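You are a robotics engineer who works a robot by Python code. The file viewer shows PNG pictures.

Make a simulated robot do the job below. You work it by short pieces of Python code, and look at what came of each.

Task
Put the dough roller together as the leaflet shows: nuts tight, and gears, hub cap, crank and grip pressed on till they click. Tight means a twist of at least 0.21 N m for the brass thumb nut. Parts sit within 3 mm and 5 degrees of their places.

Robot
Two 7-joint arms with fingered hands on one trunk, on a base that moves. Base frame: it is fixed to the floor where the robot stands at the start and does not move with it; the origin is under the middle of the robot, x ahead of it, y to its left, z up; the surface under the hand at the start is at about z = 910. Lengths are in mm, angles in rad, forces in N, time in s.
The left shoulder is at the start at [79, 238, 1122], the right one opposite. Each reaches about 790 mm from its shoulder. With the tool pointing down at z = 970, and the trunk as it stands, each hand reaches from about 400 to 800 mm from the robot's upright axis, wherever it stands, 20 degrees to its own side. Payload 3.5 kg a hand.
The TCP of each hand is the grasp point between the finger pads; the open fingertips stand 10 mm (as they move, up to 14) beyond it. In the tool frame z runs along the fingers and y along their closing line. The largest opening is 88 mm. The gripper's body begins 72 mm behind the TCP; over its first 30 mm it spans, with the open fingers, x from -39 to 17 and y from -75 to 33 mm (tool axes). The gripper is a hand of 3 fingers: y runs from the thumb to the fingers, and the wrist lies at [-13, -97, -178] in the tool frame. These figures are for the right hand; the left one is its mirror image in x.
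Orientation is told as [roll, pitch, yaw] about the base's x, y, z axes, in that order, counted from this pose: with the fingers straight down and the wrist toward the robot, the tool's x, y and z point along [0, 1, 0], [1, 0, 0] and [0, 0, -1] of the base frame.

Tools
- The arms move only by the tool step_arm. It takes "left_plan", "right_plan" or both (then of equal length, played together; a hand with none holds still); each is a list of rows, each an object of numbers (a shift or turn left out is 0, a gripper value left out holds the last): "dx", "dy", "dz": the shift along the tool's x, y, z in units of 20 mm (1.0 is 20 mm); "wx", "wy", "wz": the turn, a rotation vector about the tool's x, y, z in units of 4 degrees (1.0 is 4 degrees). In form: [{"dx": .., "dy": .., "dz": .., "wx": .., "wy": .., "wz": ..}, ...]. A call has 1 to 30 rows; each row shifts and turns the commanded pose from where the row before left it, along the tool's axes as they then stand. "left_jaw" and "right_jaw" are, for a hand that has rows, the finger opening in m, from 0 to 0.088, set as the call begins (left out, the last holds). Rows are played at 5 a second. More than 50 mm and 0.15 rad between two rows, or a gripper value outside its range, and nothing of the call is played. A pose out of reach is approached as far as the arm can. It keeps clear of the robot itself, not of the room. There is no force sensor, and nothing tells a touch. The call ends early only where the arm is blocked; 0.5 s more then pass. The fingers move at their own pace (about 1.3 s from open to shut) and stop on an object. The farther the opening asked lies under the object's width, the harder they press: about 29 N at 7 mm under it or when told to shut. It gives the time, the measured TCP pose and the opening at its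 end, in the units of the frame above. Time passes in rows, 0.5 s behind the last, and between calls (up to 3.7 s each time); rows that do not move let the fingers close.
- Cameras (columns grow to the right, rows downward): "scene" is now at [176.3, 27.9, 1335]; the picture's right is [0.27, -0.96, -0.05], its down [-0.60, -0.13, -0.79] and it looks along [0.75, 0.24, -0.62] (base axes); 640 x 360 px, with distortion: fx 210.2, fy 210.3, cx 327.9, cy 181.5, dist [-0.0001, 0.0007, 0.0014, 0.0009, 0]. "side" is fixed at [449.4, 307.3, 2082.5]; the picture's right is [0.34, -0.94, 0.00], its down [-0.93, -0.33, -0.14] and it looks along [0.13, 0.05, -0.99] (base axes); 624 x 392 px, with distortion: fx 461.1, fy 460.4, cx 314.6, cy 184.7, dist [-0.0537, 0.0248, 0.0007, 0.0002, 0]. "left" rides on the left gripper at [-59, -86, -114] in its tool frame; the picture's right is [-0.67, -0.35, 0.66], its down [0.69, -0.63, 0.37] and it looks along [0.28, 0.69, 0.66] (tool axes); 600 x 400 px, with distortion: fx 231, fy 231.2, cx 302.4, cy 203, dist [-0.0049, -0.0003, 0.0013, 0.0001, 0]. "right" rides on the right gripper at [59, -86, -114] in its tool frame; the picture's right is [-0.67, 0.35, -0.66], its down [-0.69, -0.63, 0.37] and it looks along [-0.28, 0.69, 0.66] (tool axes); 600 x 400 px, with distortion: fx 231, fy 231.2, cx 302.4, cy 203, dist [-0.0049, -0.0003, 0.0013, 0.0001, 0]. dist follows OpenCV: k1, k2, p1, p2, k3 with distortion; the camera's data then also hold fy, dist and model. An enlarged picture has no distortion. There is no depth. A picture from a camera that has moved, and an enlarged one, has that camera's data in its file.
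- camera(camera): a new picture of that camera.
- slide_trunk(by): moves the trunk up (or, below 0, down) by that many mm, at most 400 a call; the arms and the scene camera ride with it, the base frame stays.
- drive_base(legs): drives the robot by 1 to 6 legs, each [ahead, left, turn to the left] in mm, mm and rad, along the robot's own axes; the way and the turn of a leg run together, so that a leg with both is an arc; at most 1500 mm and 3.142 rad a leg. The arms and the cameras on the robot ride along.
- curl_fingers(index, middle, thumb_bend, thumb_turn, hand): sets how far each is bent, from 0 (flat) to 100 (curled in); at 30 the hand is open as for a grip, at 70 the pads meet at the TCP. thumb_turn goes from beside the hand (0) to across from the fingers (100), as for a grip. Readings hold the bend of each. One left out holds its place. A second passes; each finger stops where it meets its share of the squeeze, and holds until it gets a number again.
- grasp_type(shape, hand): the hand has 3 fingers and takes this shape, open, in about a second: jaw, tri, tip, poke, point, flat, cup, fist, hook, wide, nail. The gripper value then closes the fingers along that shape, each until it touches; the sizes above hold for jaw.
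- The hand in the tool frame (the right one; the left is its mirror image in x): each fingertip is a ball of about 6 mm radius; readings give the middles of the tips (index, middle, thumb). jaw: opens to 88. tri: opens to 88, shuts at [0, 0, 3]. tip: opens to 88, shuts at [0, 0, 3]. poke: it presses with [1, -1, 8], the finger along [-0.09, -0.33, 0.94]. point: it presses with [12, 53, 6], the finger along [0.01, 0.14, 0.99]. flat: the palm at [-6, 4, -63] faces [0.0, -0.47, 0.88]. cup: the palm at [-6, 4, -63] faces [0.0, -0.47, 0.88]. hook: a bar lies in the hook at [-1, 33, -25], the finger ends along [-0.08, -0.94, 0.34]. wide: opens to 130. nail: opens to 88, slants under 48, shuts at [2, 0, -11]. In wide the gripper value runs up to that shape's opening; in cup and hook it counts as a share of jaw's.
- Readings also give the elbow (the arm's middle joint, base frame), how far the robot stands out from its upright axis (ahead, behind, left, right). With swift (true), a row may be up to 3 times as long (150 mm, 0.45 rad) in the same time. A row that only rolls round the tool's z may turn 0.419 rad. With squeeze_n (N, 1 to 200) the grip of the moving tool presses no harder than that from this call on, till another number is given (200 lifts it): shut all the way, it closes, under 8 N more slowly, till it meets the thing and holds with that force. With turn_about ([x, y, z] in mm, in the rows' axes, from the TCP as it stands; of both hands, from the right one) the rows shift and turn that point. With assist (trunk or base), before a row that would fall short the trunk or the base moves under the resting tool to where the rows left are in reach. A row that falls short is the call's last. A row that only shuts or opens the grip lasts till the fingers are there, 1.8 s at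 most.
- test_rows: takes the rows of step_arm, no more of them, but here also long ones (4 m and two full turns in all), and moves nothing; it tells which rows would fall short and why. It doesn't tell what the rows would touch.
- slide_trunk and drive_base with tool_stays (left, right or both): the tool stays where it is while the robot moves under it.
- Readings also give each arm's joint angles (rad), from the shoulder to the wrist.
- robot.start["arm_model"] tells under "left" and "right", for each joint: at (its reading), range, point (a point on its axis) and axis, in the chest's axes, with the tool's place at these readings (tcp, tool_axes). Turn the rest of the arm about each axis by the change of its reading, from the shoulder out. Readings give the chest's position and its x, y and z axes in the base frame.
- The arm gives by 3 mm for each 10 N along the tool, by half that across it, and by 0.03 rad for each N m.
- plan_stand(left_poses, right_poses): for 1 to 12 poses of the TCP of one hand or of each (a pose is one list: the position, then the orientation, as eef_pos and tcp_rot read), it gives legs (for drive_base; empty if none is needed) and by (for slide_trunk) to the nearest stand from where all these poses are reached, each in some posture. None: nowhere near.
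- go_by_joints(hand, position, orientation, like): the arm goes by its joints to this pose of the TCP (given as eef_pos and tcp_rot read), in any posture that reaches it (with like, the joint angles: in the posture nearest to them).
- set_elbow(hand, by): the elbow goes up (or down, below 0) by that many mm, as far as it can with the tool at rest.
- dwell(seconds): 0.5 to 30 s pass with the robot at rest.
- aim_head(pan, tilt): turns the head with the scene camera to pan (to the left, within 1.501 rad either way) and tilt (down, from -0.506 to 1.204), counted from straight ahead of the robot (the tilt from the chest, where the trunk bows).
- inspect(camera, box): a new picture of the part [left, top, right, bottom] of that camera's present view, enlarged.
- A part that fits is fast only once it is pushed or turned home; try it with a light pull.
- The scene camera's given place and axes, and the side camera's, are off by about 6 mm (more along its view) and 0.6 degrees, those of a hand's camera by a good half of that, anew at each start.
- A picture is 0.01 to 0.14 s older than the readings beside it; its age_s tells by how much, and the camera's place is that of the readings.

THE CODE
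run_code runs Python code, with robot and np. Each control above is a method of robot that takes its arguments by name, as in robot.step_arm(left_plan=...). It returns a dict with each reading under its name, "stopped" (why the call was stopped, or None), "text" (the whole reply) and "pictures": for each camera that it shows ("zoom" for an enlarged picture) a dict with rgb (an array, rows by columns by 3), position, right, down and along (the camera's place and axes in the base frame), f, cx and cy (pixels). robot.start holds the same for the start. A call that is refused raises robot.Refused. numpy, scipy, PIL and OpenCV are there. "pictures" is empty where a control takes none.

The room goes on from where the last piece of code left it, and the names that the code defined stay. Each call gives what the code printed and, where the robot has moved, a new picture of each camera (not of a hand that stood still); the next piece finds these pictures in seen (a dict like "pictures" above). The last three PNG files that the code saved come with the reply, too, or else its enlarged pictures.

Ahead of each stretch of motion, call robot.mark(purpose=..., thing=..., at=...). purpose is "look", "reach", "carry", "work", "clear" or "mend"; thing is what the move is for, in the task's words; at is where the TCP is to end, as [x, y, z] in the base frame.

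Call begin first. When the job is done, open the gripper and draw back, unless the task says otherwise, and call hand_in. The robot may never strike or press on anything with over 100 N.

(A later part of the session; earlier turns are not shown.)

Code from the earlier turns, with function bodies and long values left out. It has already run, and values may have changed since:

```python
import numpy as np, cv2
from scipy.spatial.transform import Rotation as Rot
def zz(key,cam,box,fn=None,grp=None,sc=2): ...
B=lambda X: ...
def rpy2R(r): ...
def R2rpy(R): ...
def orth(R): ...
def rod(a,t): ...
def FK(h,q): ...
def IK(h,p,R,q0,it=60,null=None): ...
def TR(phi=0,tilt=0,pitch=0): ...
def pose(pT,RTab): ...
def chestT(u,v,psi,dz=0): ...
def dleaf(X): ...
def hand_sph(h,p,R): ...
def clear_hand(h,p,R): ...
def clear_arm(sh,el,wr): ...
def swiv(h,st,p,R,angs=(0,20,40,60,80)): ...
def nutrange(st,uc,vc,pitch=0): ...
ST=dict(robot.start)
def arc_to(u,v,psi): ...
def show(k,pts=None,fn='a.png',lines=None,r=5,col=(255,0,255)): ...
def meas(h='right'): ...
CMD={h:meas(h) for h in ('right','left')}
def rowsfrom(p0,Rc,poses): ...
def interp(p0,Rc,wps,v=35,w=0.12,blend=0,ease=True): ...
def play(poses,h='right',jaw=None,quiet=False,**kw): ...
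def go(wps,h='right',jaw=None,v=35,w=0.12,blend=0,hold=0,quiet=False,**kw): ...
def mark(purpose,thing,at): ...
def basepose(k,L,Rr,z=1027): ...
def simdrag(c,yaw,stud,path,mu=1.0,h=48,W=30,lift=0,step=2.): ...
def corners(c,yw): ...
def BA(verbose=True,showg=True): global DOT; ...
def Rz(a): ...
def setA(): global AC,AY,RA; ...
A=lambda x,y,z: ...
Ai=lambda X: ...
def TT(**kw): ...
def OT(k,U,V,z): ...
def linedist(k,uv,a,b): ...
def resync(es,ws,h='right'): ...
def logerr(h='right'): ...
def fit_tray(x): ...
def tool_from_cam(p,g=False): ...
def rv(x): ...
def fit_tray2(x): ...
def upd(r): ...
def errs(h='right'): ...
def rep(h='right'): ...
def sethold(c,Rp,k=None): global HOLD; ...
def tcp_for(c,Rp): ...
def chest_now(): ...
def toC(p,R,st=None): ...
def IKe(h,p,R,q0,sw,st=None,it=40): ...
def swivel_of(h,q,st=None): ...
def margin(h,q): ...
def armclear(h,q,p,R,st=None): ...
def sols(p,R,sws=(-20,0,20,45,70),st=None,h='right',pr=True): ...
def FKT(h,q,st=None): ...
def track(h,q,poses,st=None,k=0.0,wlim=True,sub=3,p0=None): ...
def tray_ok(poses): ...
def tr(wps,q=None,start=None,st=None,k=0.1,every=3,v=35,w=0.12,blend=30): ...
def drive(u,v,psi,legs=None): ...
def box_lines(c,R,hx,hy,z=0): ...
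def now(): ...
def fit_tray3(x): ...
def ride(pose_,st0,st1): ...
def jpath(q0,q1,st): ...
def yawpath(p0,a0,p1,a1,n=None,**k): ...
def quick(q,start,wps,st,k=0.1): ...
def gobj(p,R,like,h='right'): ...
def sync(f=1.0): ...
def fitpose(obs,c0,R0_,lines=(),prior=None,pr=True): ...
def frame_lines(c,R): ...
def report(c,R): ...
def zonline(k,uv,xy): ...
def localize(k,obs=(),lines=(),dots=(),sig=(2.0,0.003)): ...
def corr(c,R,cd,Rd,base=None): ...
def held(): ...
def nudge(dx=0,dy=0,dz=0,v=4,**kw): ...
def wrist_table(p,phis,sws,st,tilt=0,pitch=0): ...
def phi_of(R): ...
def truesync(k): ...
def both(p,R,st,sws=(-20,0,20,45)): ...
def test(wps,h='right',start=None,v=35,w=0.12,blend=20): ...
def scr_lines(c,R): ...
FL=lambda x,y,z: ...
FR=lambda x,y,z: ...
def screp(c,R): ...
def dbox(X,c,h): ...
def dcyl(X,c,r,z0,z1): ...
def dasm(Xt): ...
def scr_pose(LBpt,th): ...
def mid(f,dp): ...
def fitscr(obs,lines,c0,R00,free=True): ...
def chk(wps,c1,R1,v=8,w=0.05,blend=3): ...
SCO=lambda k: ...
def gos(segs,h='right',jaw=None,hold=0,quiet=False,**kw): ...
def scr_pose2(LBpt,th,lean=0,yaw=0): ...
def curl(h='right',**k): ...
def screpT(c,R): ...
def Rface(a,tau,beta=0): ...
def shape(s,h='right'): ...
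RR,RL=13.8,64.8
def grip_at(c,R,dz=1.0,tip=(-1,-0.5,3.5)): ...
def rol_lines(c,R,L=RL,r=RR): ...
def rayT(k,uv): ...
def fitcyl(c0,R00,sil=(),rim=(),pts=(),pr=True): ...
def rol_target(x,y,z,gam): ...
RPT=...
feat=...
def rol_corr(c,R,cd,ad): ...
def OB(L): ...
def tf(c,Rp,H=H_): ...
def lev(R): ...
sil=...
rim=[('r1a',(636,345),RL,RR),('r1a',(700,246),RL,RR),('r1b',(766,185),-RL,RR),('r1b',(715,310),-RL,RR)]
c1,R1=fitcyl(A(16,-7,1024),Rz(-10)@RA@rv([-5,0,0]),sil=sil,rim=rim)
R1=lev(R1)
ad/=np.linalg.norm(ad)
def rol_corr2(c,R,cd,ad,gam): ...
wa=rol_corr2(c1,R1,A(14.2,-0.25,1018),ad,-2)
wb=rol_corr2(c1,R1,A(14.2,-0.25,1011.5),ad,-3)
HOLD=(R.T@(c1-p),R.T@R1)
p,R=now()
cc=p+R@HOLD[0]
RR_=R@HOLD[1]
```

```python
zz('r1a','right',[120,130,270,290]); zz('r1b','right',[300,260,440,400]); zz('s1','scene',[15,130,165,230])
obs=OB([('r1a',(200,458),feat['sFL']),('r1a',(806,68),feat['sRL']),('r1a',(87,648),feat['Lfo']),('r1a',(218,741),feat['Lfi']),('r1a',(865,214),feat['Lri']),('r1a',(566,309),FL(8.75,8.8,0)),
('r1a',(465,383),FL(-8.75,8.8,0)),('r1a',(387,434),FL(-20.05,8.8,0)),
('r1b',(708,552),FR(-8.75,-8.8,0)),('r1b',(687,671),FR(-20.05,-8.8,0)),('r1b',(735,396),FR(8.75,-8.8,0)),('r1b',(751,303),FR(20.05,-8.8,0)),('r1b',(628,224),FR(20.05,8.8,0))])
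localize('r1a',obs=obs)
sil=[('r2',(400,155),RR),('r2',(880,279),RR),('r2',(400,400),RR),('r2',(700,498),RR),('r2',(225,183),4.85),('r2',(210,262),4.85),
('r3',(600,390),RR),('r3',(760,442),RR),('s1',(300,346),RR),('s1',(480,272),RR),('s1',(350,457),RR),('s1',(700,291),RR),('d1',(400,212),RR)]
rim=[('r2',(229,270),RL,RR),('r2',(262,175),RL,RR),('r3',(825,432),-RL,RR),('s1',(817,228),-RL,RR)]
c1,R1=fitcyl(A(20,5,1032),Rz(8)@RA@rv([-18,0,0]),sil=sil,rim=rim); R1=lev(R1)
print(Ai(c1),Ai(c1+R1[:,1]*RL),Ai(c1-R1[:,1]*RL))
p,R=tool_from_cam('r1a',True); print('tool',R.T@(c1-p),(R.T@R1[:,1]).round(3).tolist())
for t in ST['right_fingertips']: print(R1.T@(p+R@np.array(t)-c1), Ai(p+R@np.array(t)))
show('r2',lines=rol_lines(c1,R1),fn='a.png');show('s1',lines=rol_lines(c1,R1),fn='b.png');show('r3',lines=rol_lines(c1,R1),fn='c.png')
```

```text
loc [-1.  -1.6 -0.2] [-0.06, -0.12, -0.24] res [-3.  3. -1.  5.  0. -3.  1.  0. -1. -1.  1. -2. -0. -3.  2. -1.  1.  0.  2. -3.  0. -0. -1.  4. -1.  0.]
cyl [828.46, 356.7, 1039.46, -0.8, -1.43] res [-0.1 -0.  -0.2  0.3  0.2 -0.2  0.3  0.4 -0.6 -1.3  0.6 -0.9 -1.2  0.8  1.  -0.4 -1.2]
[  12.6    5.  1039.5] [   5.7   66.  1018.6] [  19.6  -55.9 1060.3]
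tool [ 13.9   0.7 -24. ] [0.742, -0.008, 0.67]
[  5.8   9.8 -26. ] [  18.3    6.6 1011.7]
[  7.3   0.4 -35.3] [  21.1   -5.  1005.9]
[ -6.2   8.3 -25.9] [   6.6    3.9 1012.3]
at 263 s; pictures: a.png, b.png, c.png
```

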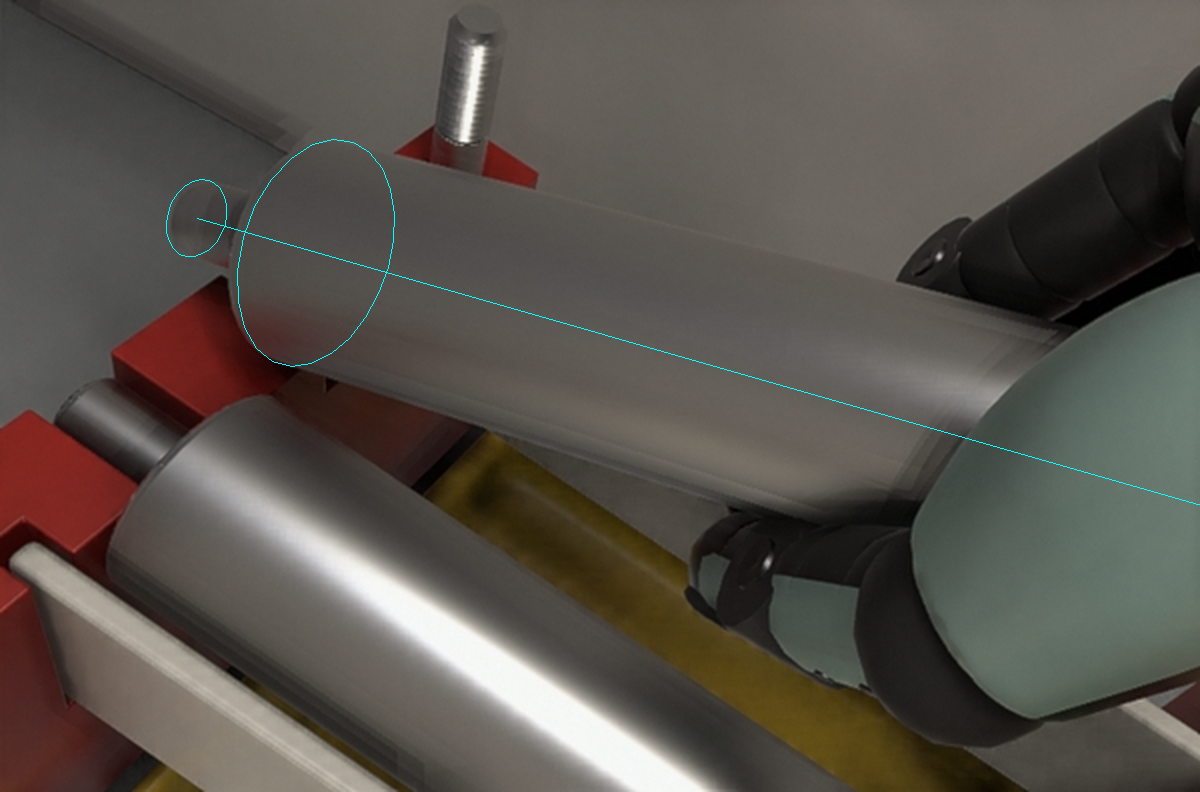

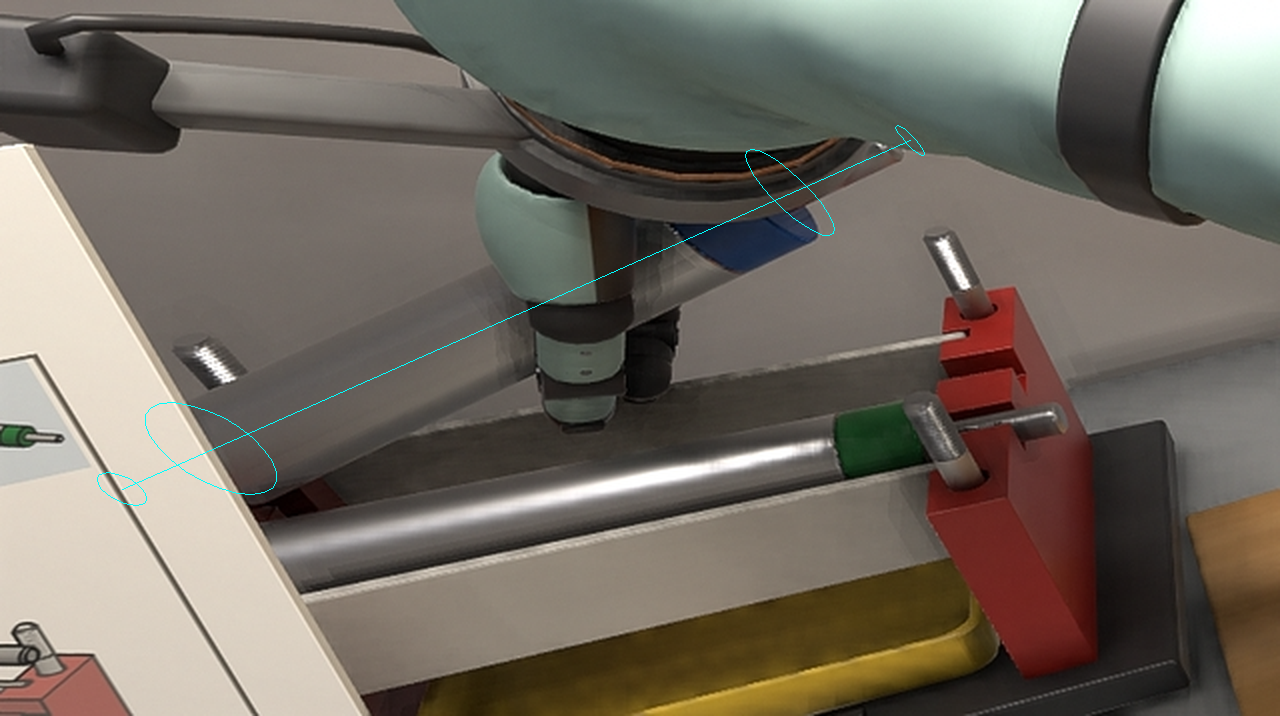

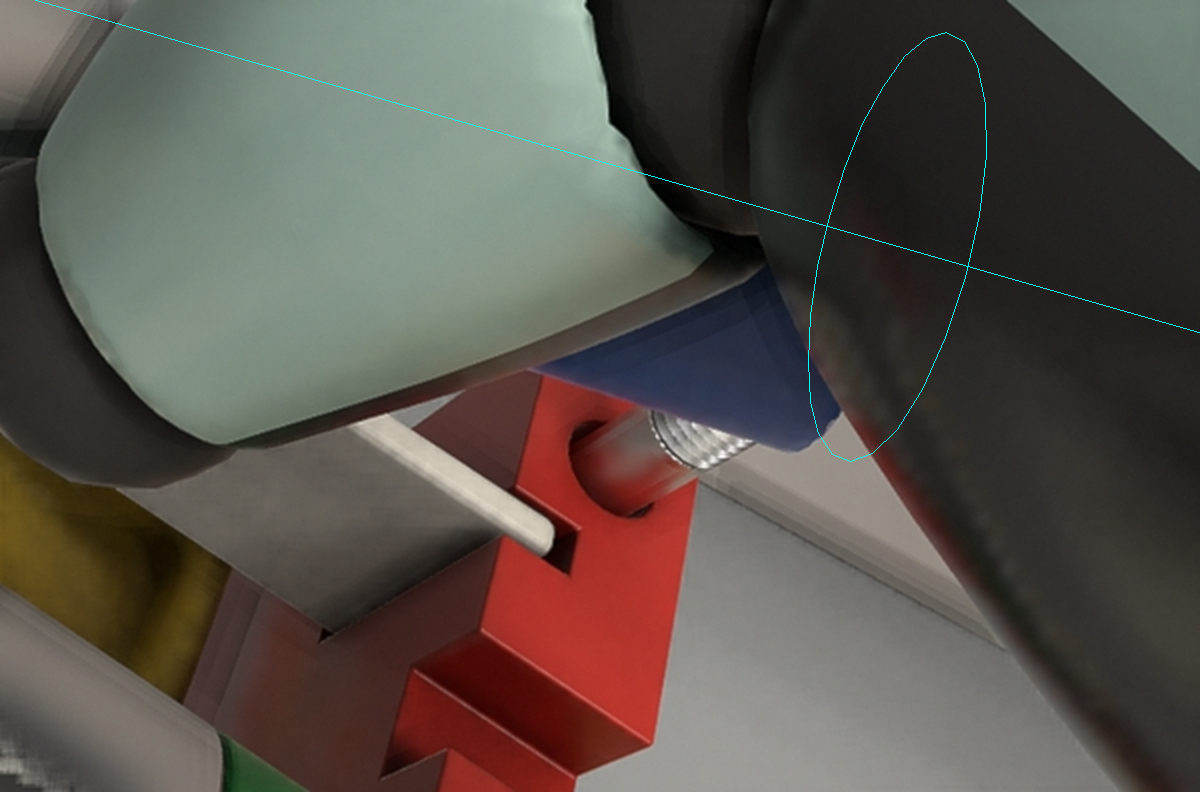

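```python
for g in [A(16,14,1033),A(18,12,1030)]:
    c1,R1=fitcyl(g,Rz(6)@RA@rv([-18,0,0]),sil=sil,rim=rim); R1=lev(R1)
    print(Ai(c1),Ai(c1+R1[:,1]*RL),Ai(c1-R1[:,1]*RL))
p,R=tool_from_cam('r1a',True); print('tool',R.T@(c1-p),(R.T@R1[:,1]).round(3).tolist())
for t in ST['right_fingertips']: print(R1.T@(p+R@np.array(t)-c1), Ai(p+R@np.array(t)))
X=c1+RPT@R1.T; print([x.min() for x in dasm(X)])
show('r2',lines=rol_lines(c1,R1),fn='a.png');show('s1',lines=rol_lines(c1,R1),fn='b.png');show('r3',lines=rol_lines(c1,R1),fn='c.png')
```

```text
cyl [828.77, 359.83, 1037.95, -2.46, -1.28] res [ 0.1  0.1  0.2  0.4  0.2  0.1 -0.1 -0.   0.2 -1.1 -0.3 -0.7 -0.2 -0.1  0.1 -0.  -0. ]
[  12.6    8.2 1037.9] [   7.7   68.7 1015.3] [  17.5  -52.3 1060.6]
cyl [828.77, 359.83, 1037.94, -2.46, -1.28] res [ 0.1  0.1  0.2  0.4  0.2  0.1 -0.1 -0.   0.2 -1.1 -0.3 -0.7 -0.2 -0.1  0.1 -0.  -0. ]
[  12.6    8.2 1037.9] [   7.7   68.7 1015.3] [  17.5  -52.3 1060.6]
tool [ 16.1   1.  -21.3] [0.722, 0.023, 0.691]
[  5.6   7.3 -25.3] [  18.3    6.6 1011.7]
[  7.4  -1.8 -34.9] [  21.1   -5.  1005.9]
[ -6.4   5.4 -25.4] [   6.6    3.9 1012.3]
[np.float64(5.337424589917659), np.float64(19.132021882896108)]
at 263 s; pictures: a.png, b.png, c.png
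```

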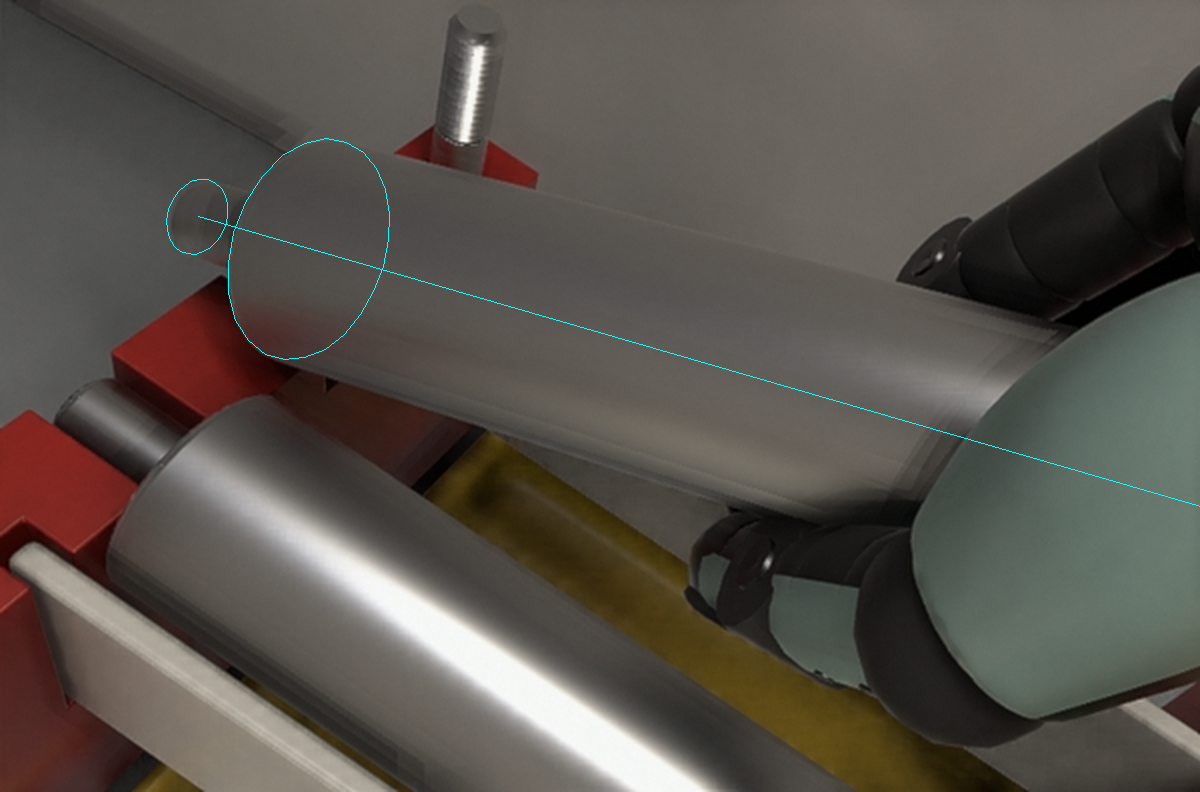

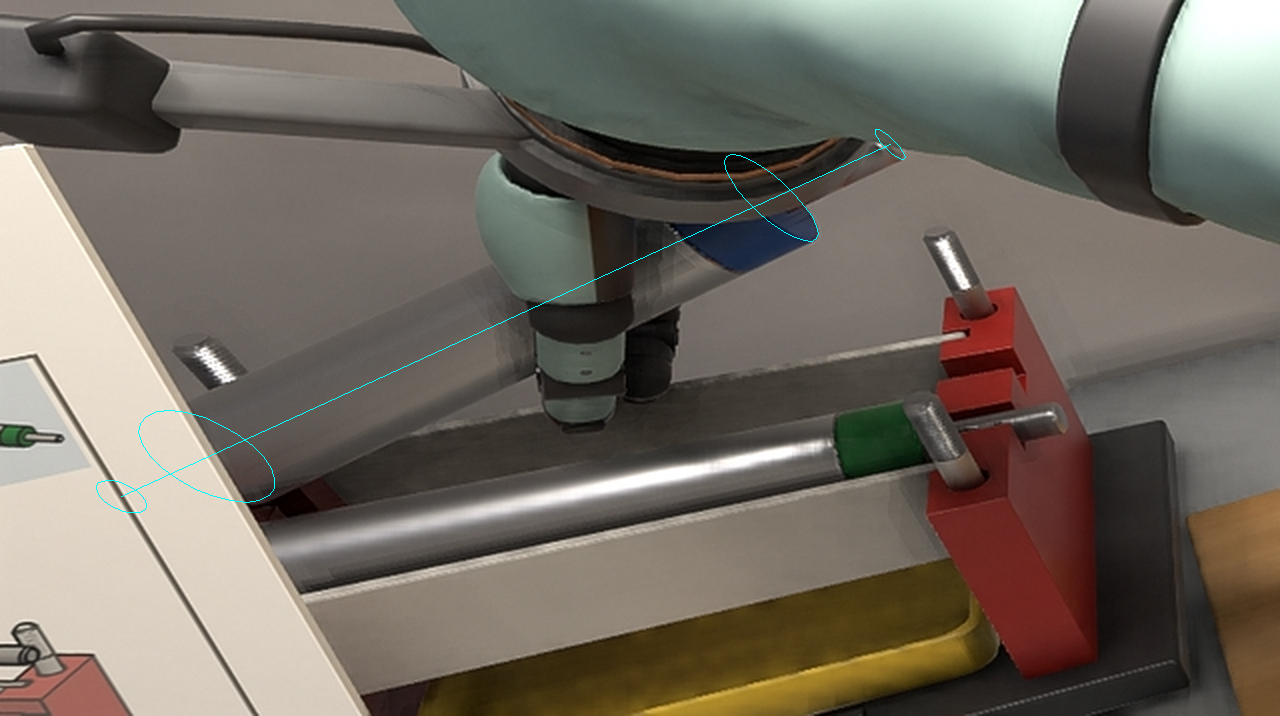

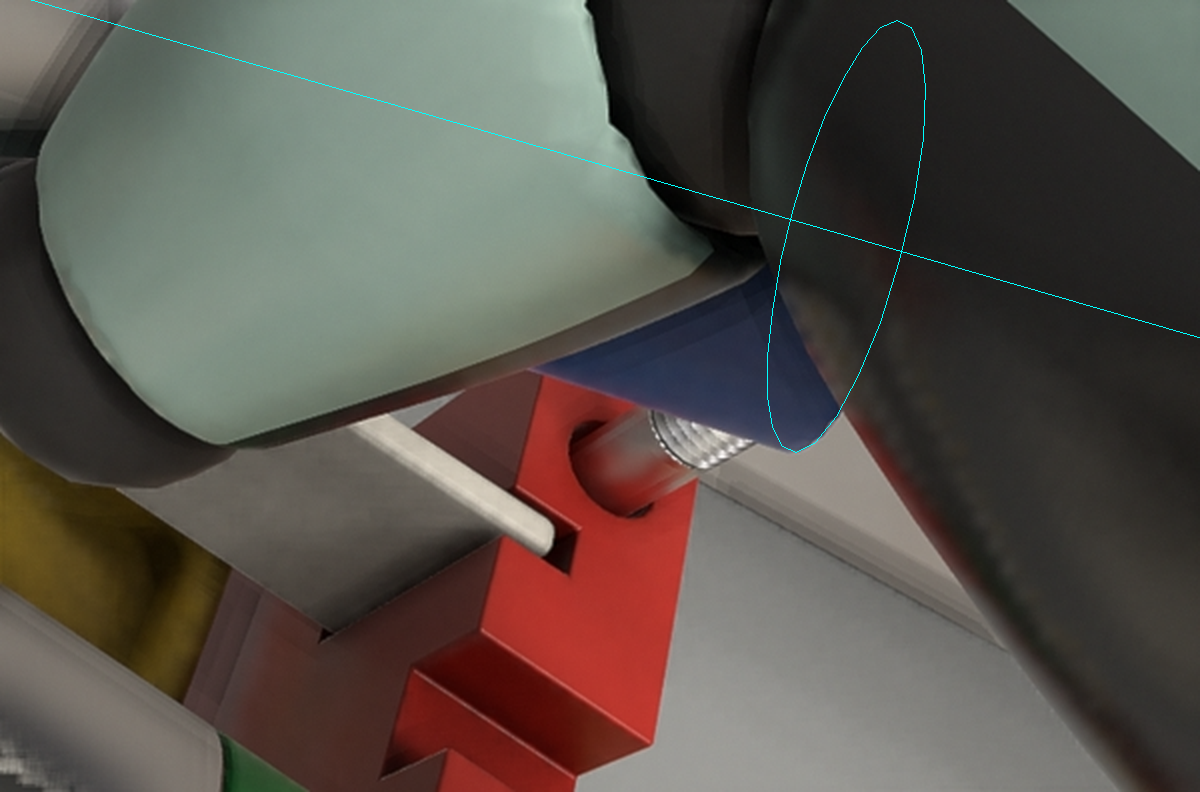

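```python
HOLD=(R.T@(c1-p),R.T@R1)
def rolL(xL,yL,zL,th,xR=14.7):
    a=np.array([(xL-xR)/130*np.cos(np.radians(th)),np.cos(np.radians(th)),-np.sin(np.radians(th))]); a=RA@a/np.linalg.norm(a); return A(xL,yL,zL)-a*RL,a
cd,ad_=rolL(13.7,64,1011,20.5)
wa=rol_corr2(c1,R1,cd,ad_,0)
mark('mend','blue roller',wa[0])
go([wa],v=4,w=0.04,hold=1)
p,R=now(); cc=p+R@HOLD[0]; RR_=R@HOLD[1]; print(ST['right_fingertips'],Ai(cc),Ai(cc+RL*RR_[:,1]))
zz('r1a','right',[100,130,300,290]); show('r1a',lines=rol_lines(cc,RR_),fn='a.png')
zz('r1b','right',[300,230,440,400]); show('r1b',lines=rol_lines(cc,RR_),fn='b.png')
zz('s1','scene',[15,130,165,230]); show('s1',lines=rol_lines(cc,RR_),fn='c.png')
```

```text
t=263.7 right cmd [ 829.6  348.5 1007.6] err [ 1.  -0.5  1.6] [-0.04, -0.41, -0.03] eeferr [-0.7 -0.4  0.8] w 8.3 elb [ 554.   46. 1102.] q [1.54, 0.52, -0.88, 1.13, 1.25, -1.42, 1.66] 
[[5.2, 10.5, 4.4], [-9.8, 9.8, 2.9], [-0.5, -11.0, 2.5]] [  15.9    3.  1035.2] [  15.3   63.7 1012.6]
at 264 s; pictures: scene, right, side, a.png, b.png, c.png
```

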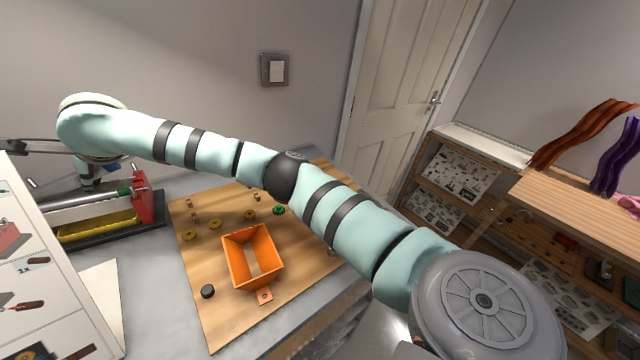

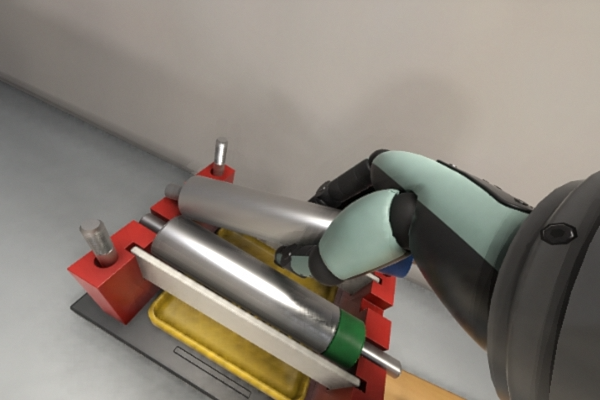

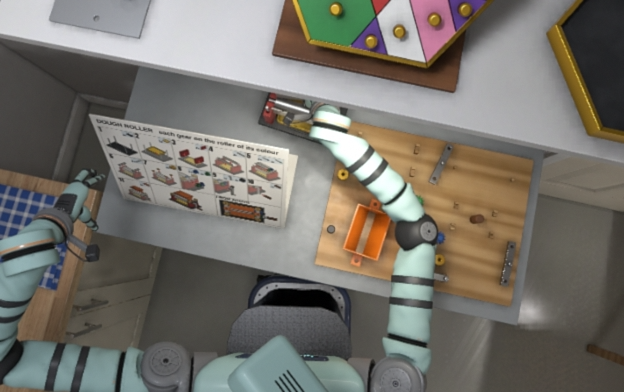

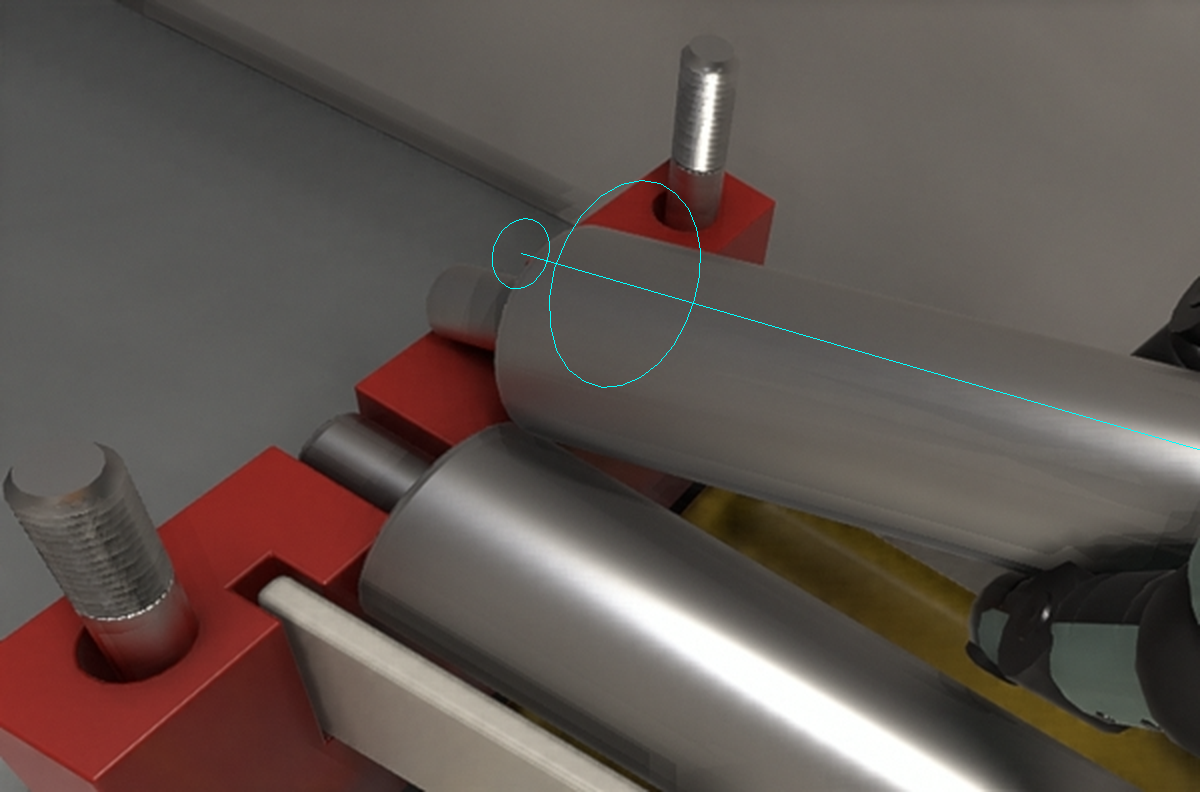

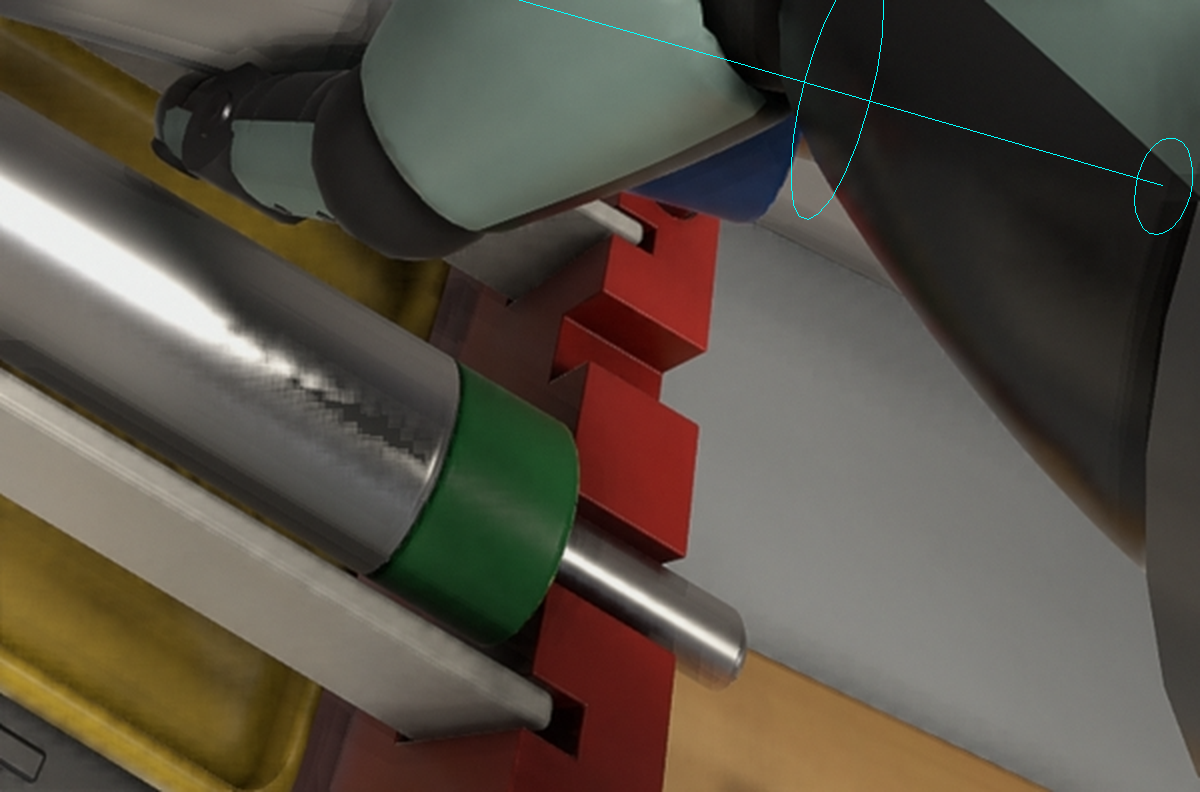

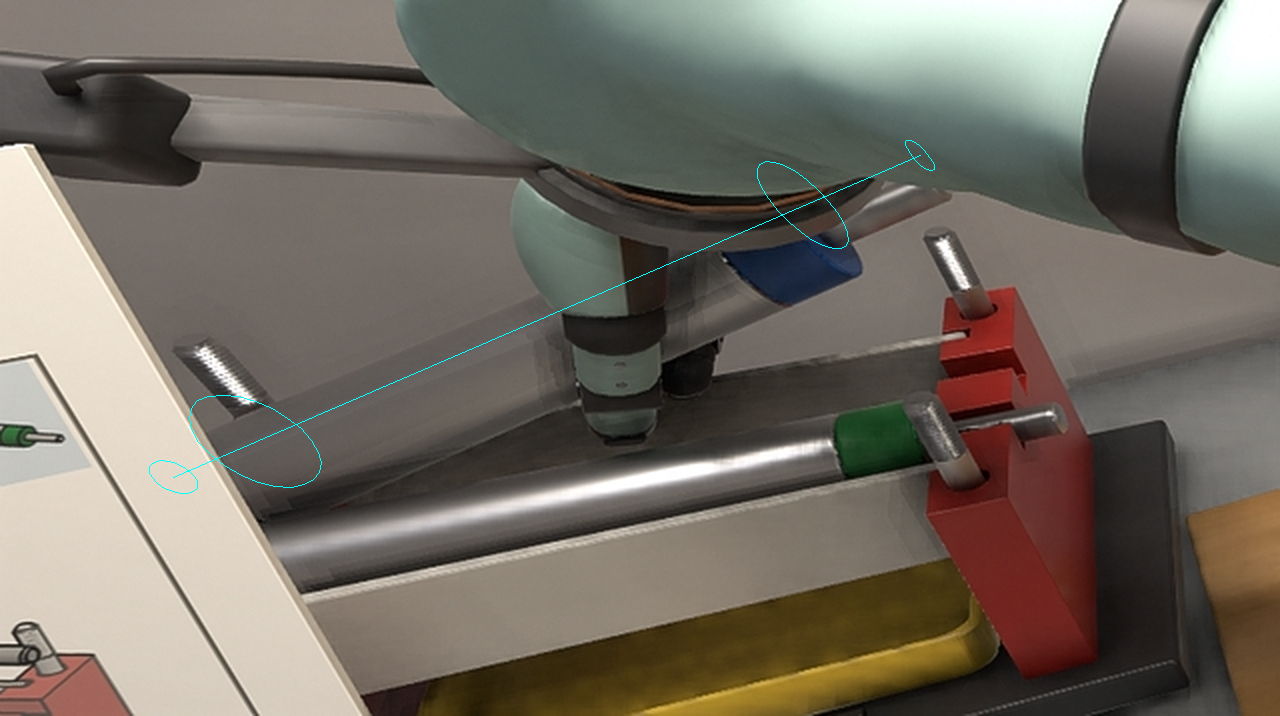

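```python
obs=OB([('r1a',(58,470),feat['sFL']),('r1a',(708,50),feat['sRL']),('r1a',(93,781),feat['Lfi']),('r1a',(775,203),feat['Lri']),
('r1a',(356,387),FL(-8.75,8.8,0)),('r1a',(273,446),FL(-20.05,8.8,0)),
('r1b',(686,557),FR(-8.75,-8.8,0)),('r1b',(676,655),FR(-20.05,-8.8,0)),('r1b',(699,427),FR(8.75,-8.8,0)),('r1b',(707,349),FR(20.05,-8.8,0)),('r1b',(603,291),FR(20.05,8.8,0))])
localize('r1a',obs=obs)
sil=[('r1a',(640,234),RR),('r1a',(1120,352),RR),('r1a',(620,455),RR),('r1a',(1000,566),RR),('r1a',(490,271),4.85),('r1a',(470,346),4.85),
('r1b',(670,201),RR),('r1b',(730,219),RR),('s1',(450,455),RR),('s1',(740,325),RR),('s1',(910,214),4.85)]
rim=[('r1a',(495,360),RL,RR),('r1a',(535,255),RL,RR),('r1b',(780,192),-RL,RR),('s1',(862,265),-RL,RR)]
for g in [A(14,8,1026),A(12,10,1028)]:
    c1,R1=fitcyl(g,Rz(4)@RA@rv([-19,0,0]),sil=sil,rim=rim); R1=lev(R1)
    print(Ai(c1),Ai(c1+R1[:,1]*RL),Ai(c1-R1[:,1]*RL),Ai(c1+R1[:,1]*(RL+18)))
p,R=tool_from_cam('r1a',True); print('tool',R.T@(c1-p),(R.T@R1[:,1]).round(3).tolist())
for t in ST['right_fingertips']: print(R1.T@(p+R@np.array(t)-c1), Ai(p+R@np.array(t)))
X=c1+RPT@R1.T; print([x.min() for x in dasm(X)])
show('r1a',lines=rol_lines(c1,R1),fn='a.png');show('s1',lines=rol_lines(c1,R1),fn='b.png')
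zz('d1','side',[255,80,345,140]); show('d1',lines=rol_lines(c1,R1),fn='c.png')
```

```text
loc [-1.1  0.2 -1.2] [-0.08, -0.24, -0.14] res [-2.  2. -1.  3.  3. -1.  0. -1. -1. -2.  1. -2.  0. -0.  0. -0.  0. -1. -0.  3.  0. -0.]
cyl [829.18, 355.74, 1027.28, 1.34, 1.82] res [ 0.3  0.1 -0.4  0.2  0.   0.4 -0.   0.1  0.3 -0.2 -0.   0.1  0.  -0.   0.1]
[  13.4    4.2 1027.3] [   7.1   65.6 1007.6] [  19.8  -57.2 1046.9] [   5.3   82.7 1002.2]
cyl [829.18, 355.75, 1027.28, 1.34, 1.82] res [ 0.3  0.1 -0.4  0.2  0.   0.4 -0.   0.1  0.3 -0.2 -0.   0.1  0.  -0.   0.1]
[  13.4    4.2 1027.3] [   7.1   65.6 1007.6] [  19.8  -57.2 1046.9] [   5.3   82.7 1002.2]
tool [ 14.8  -0.9 -14.3] [0.754, -0.068, 0.653]
[ 11.8   4.2 -20.3] [  25.4    3.3 1006.6]
[ 10.3  -8.  -29. ] [  25.4  -11.1 1002. ]
[-10.    0.1 -22.7] [   4.2   -3.6 1005.6]
[np.float64(-0.04448767734527337), np.float64(20.18364449152058)]
at 264 s; pictures: a.png, b.png, c.png
```

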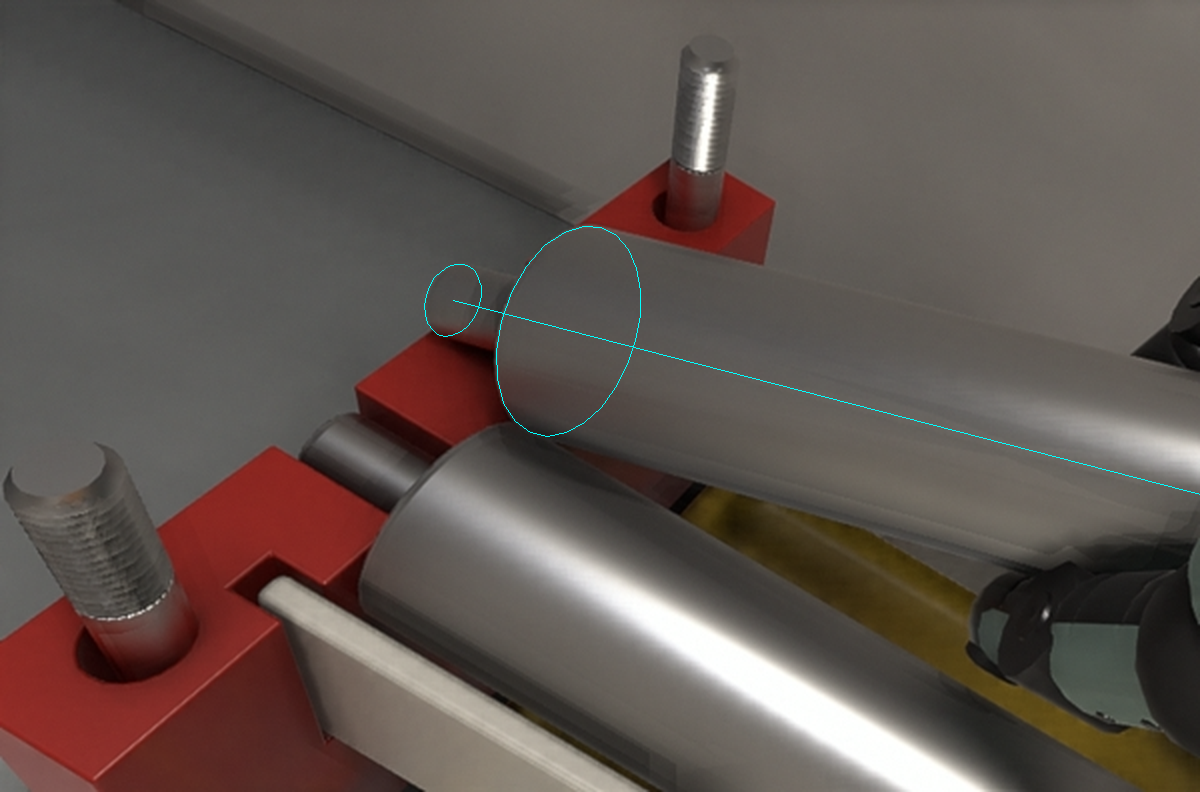

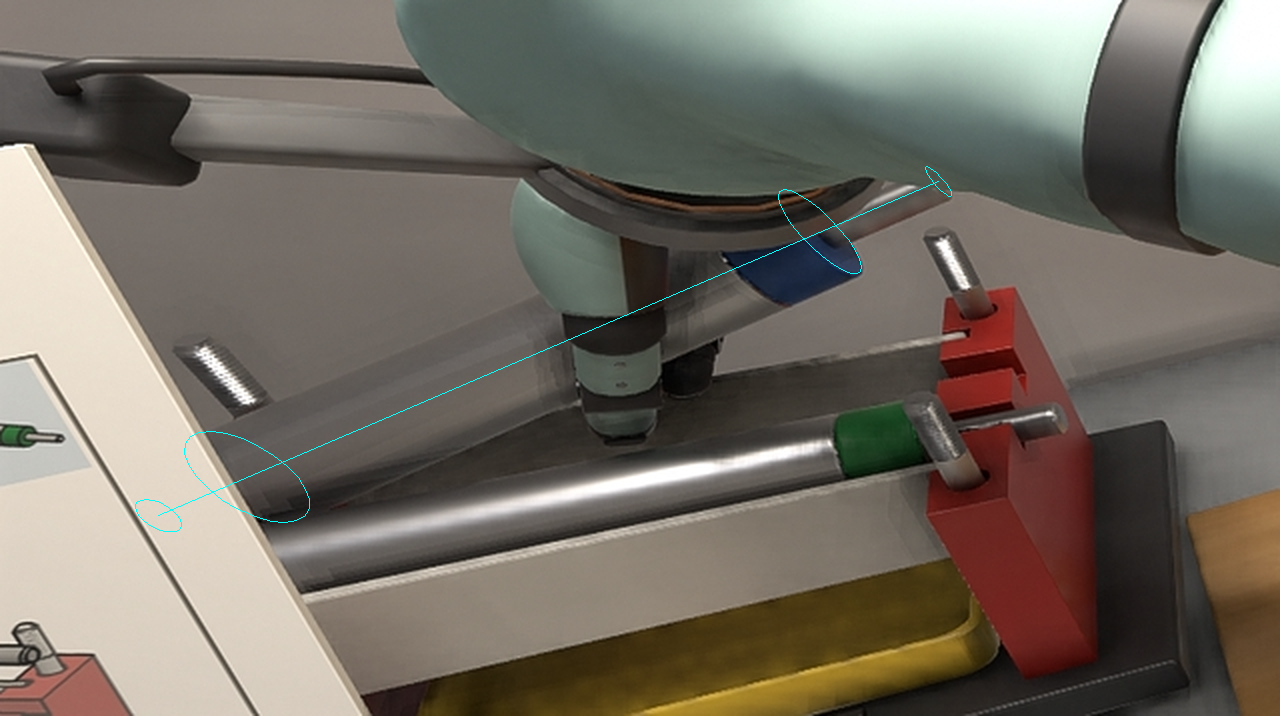

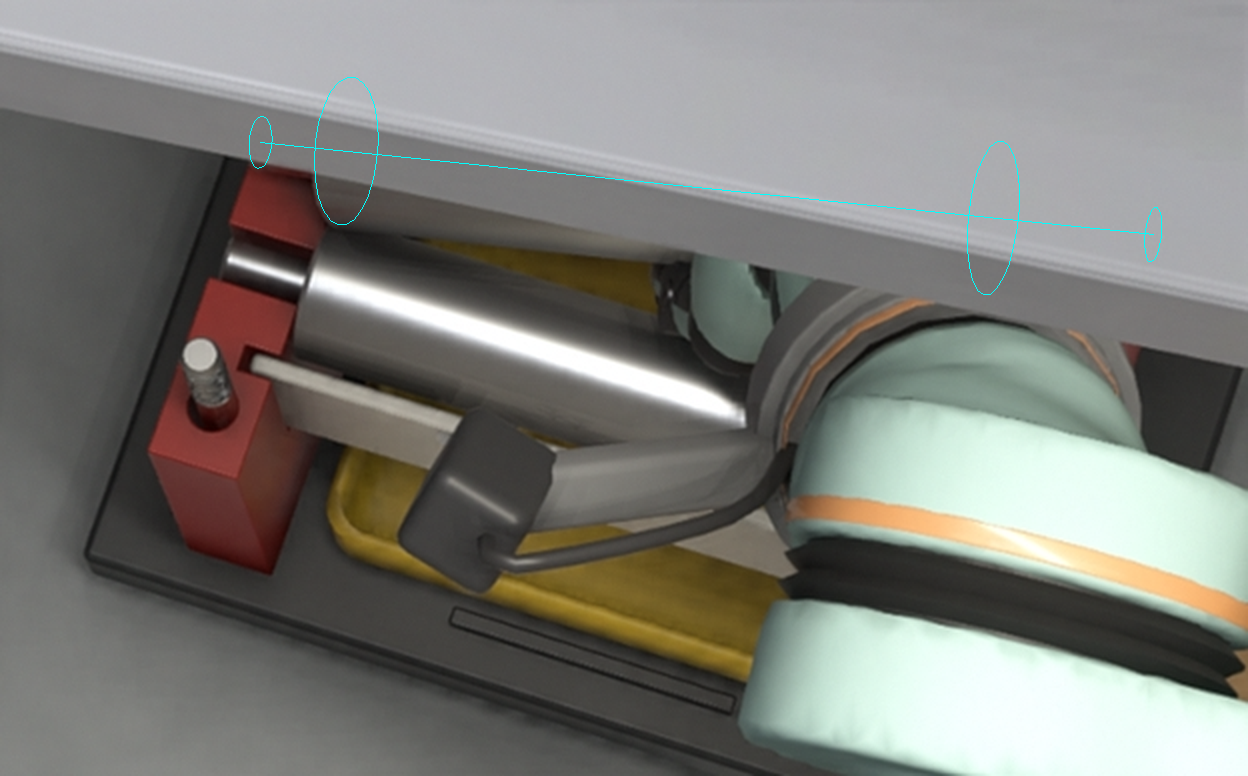

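```python
p0,R0c=CMD['right']
go([(p0+RA@np.array([-0.5,0,2.5]),R0c)],jaw=17,quiet=True)
go([(p0+RA@np.array([-1,0,4.5]),R0c)],jaw=22,hold=1)
print(ST['right_fingertips'])
zz('r1a','right',[100,130,300,290]); show('r1a',fn='a.png')
zz('r1b','right',[300,230,440,400]); show('r1b',fn='b.png')
zz('s1','scene',[15,130,165,230]); show('s1',fn='c.png')
```

```text
t=265.4 right cmd [ 828.6  348.6 1012.1] err [0.7 1.2 1.7] [-0.06, -0.47, 0.0] eeferr [-0.8  0.7  1. ] w 26.3 elb [ 553.   49. 1103.] q [1.55, 0.52, -0.87, 1.13, 1.26, -1.43, 1.67] 
[[4.8, 19.4, 2.4], [-8.7, 16.7, 3.7], [1.1, -16.6, 2.1]]
at 266 s; pictures: scene, right, side, a.png, b.png, c.png
```

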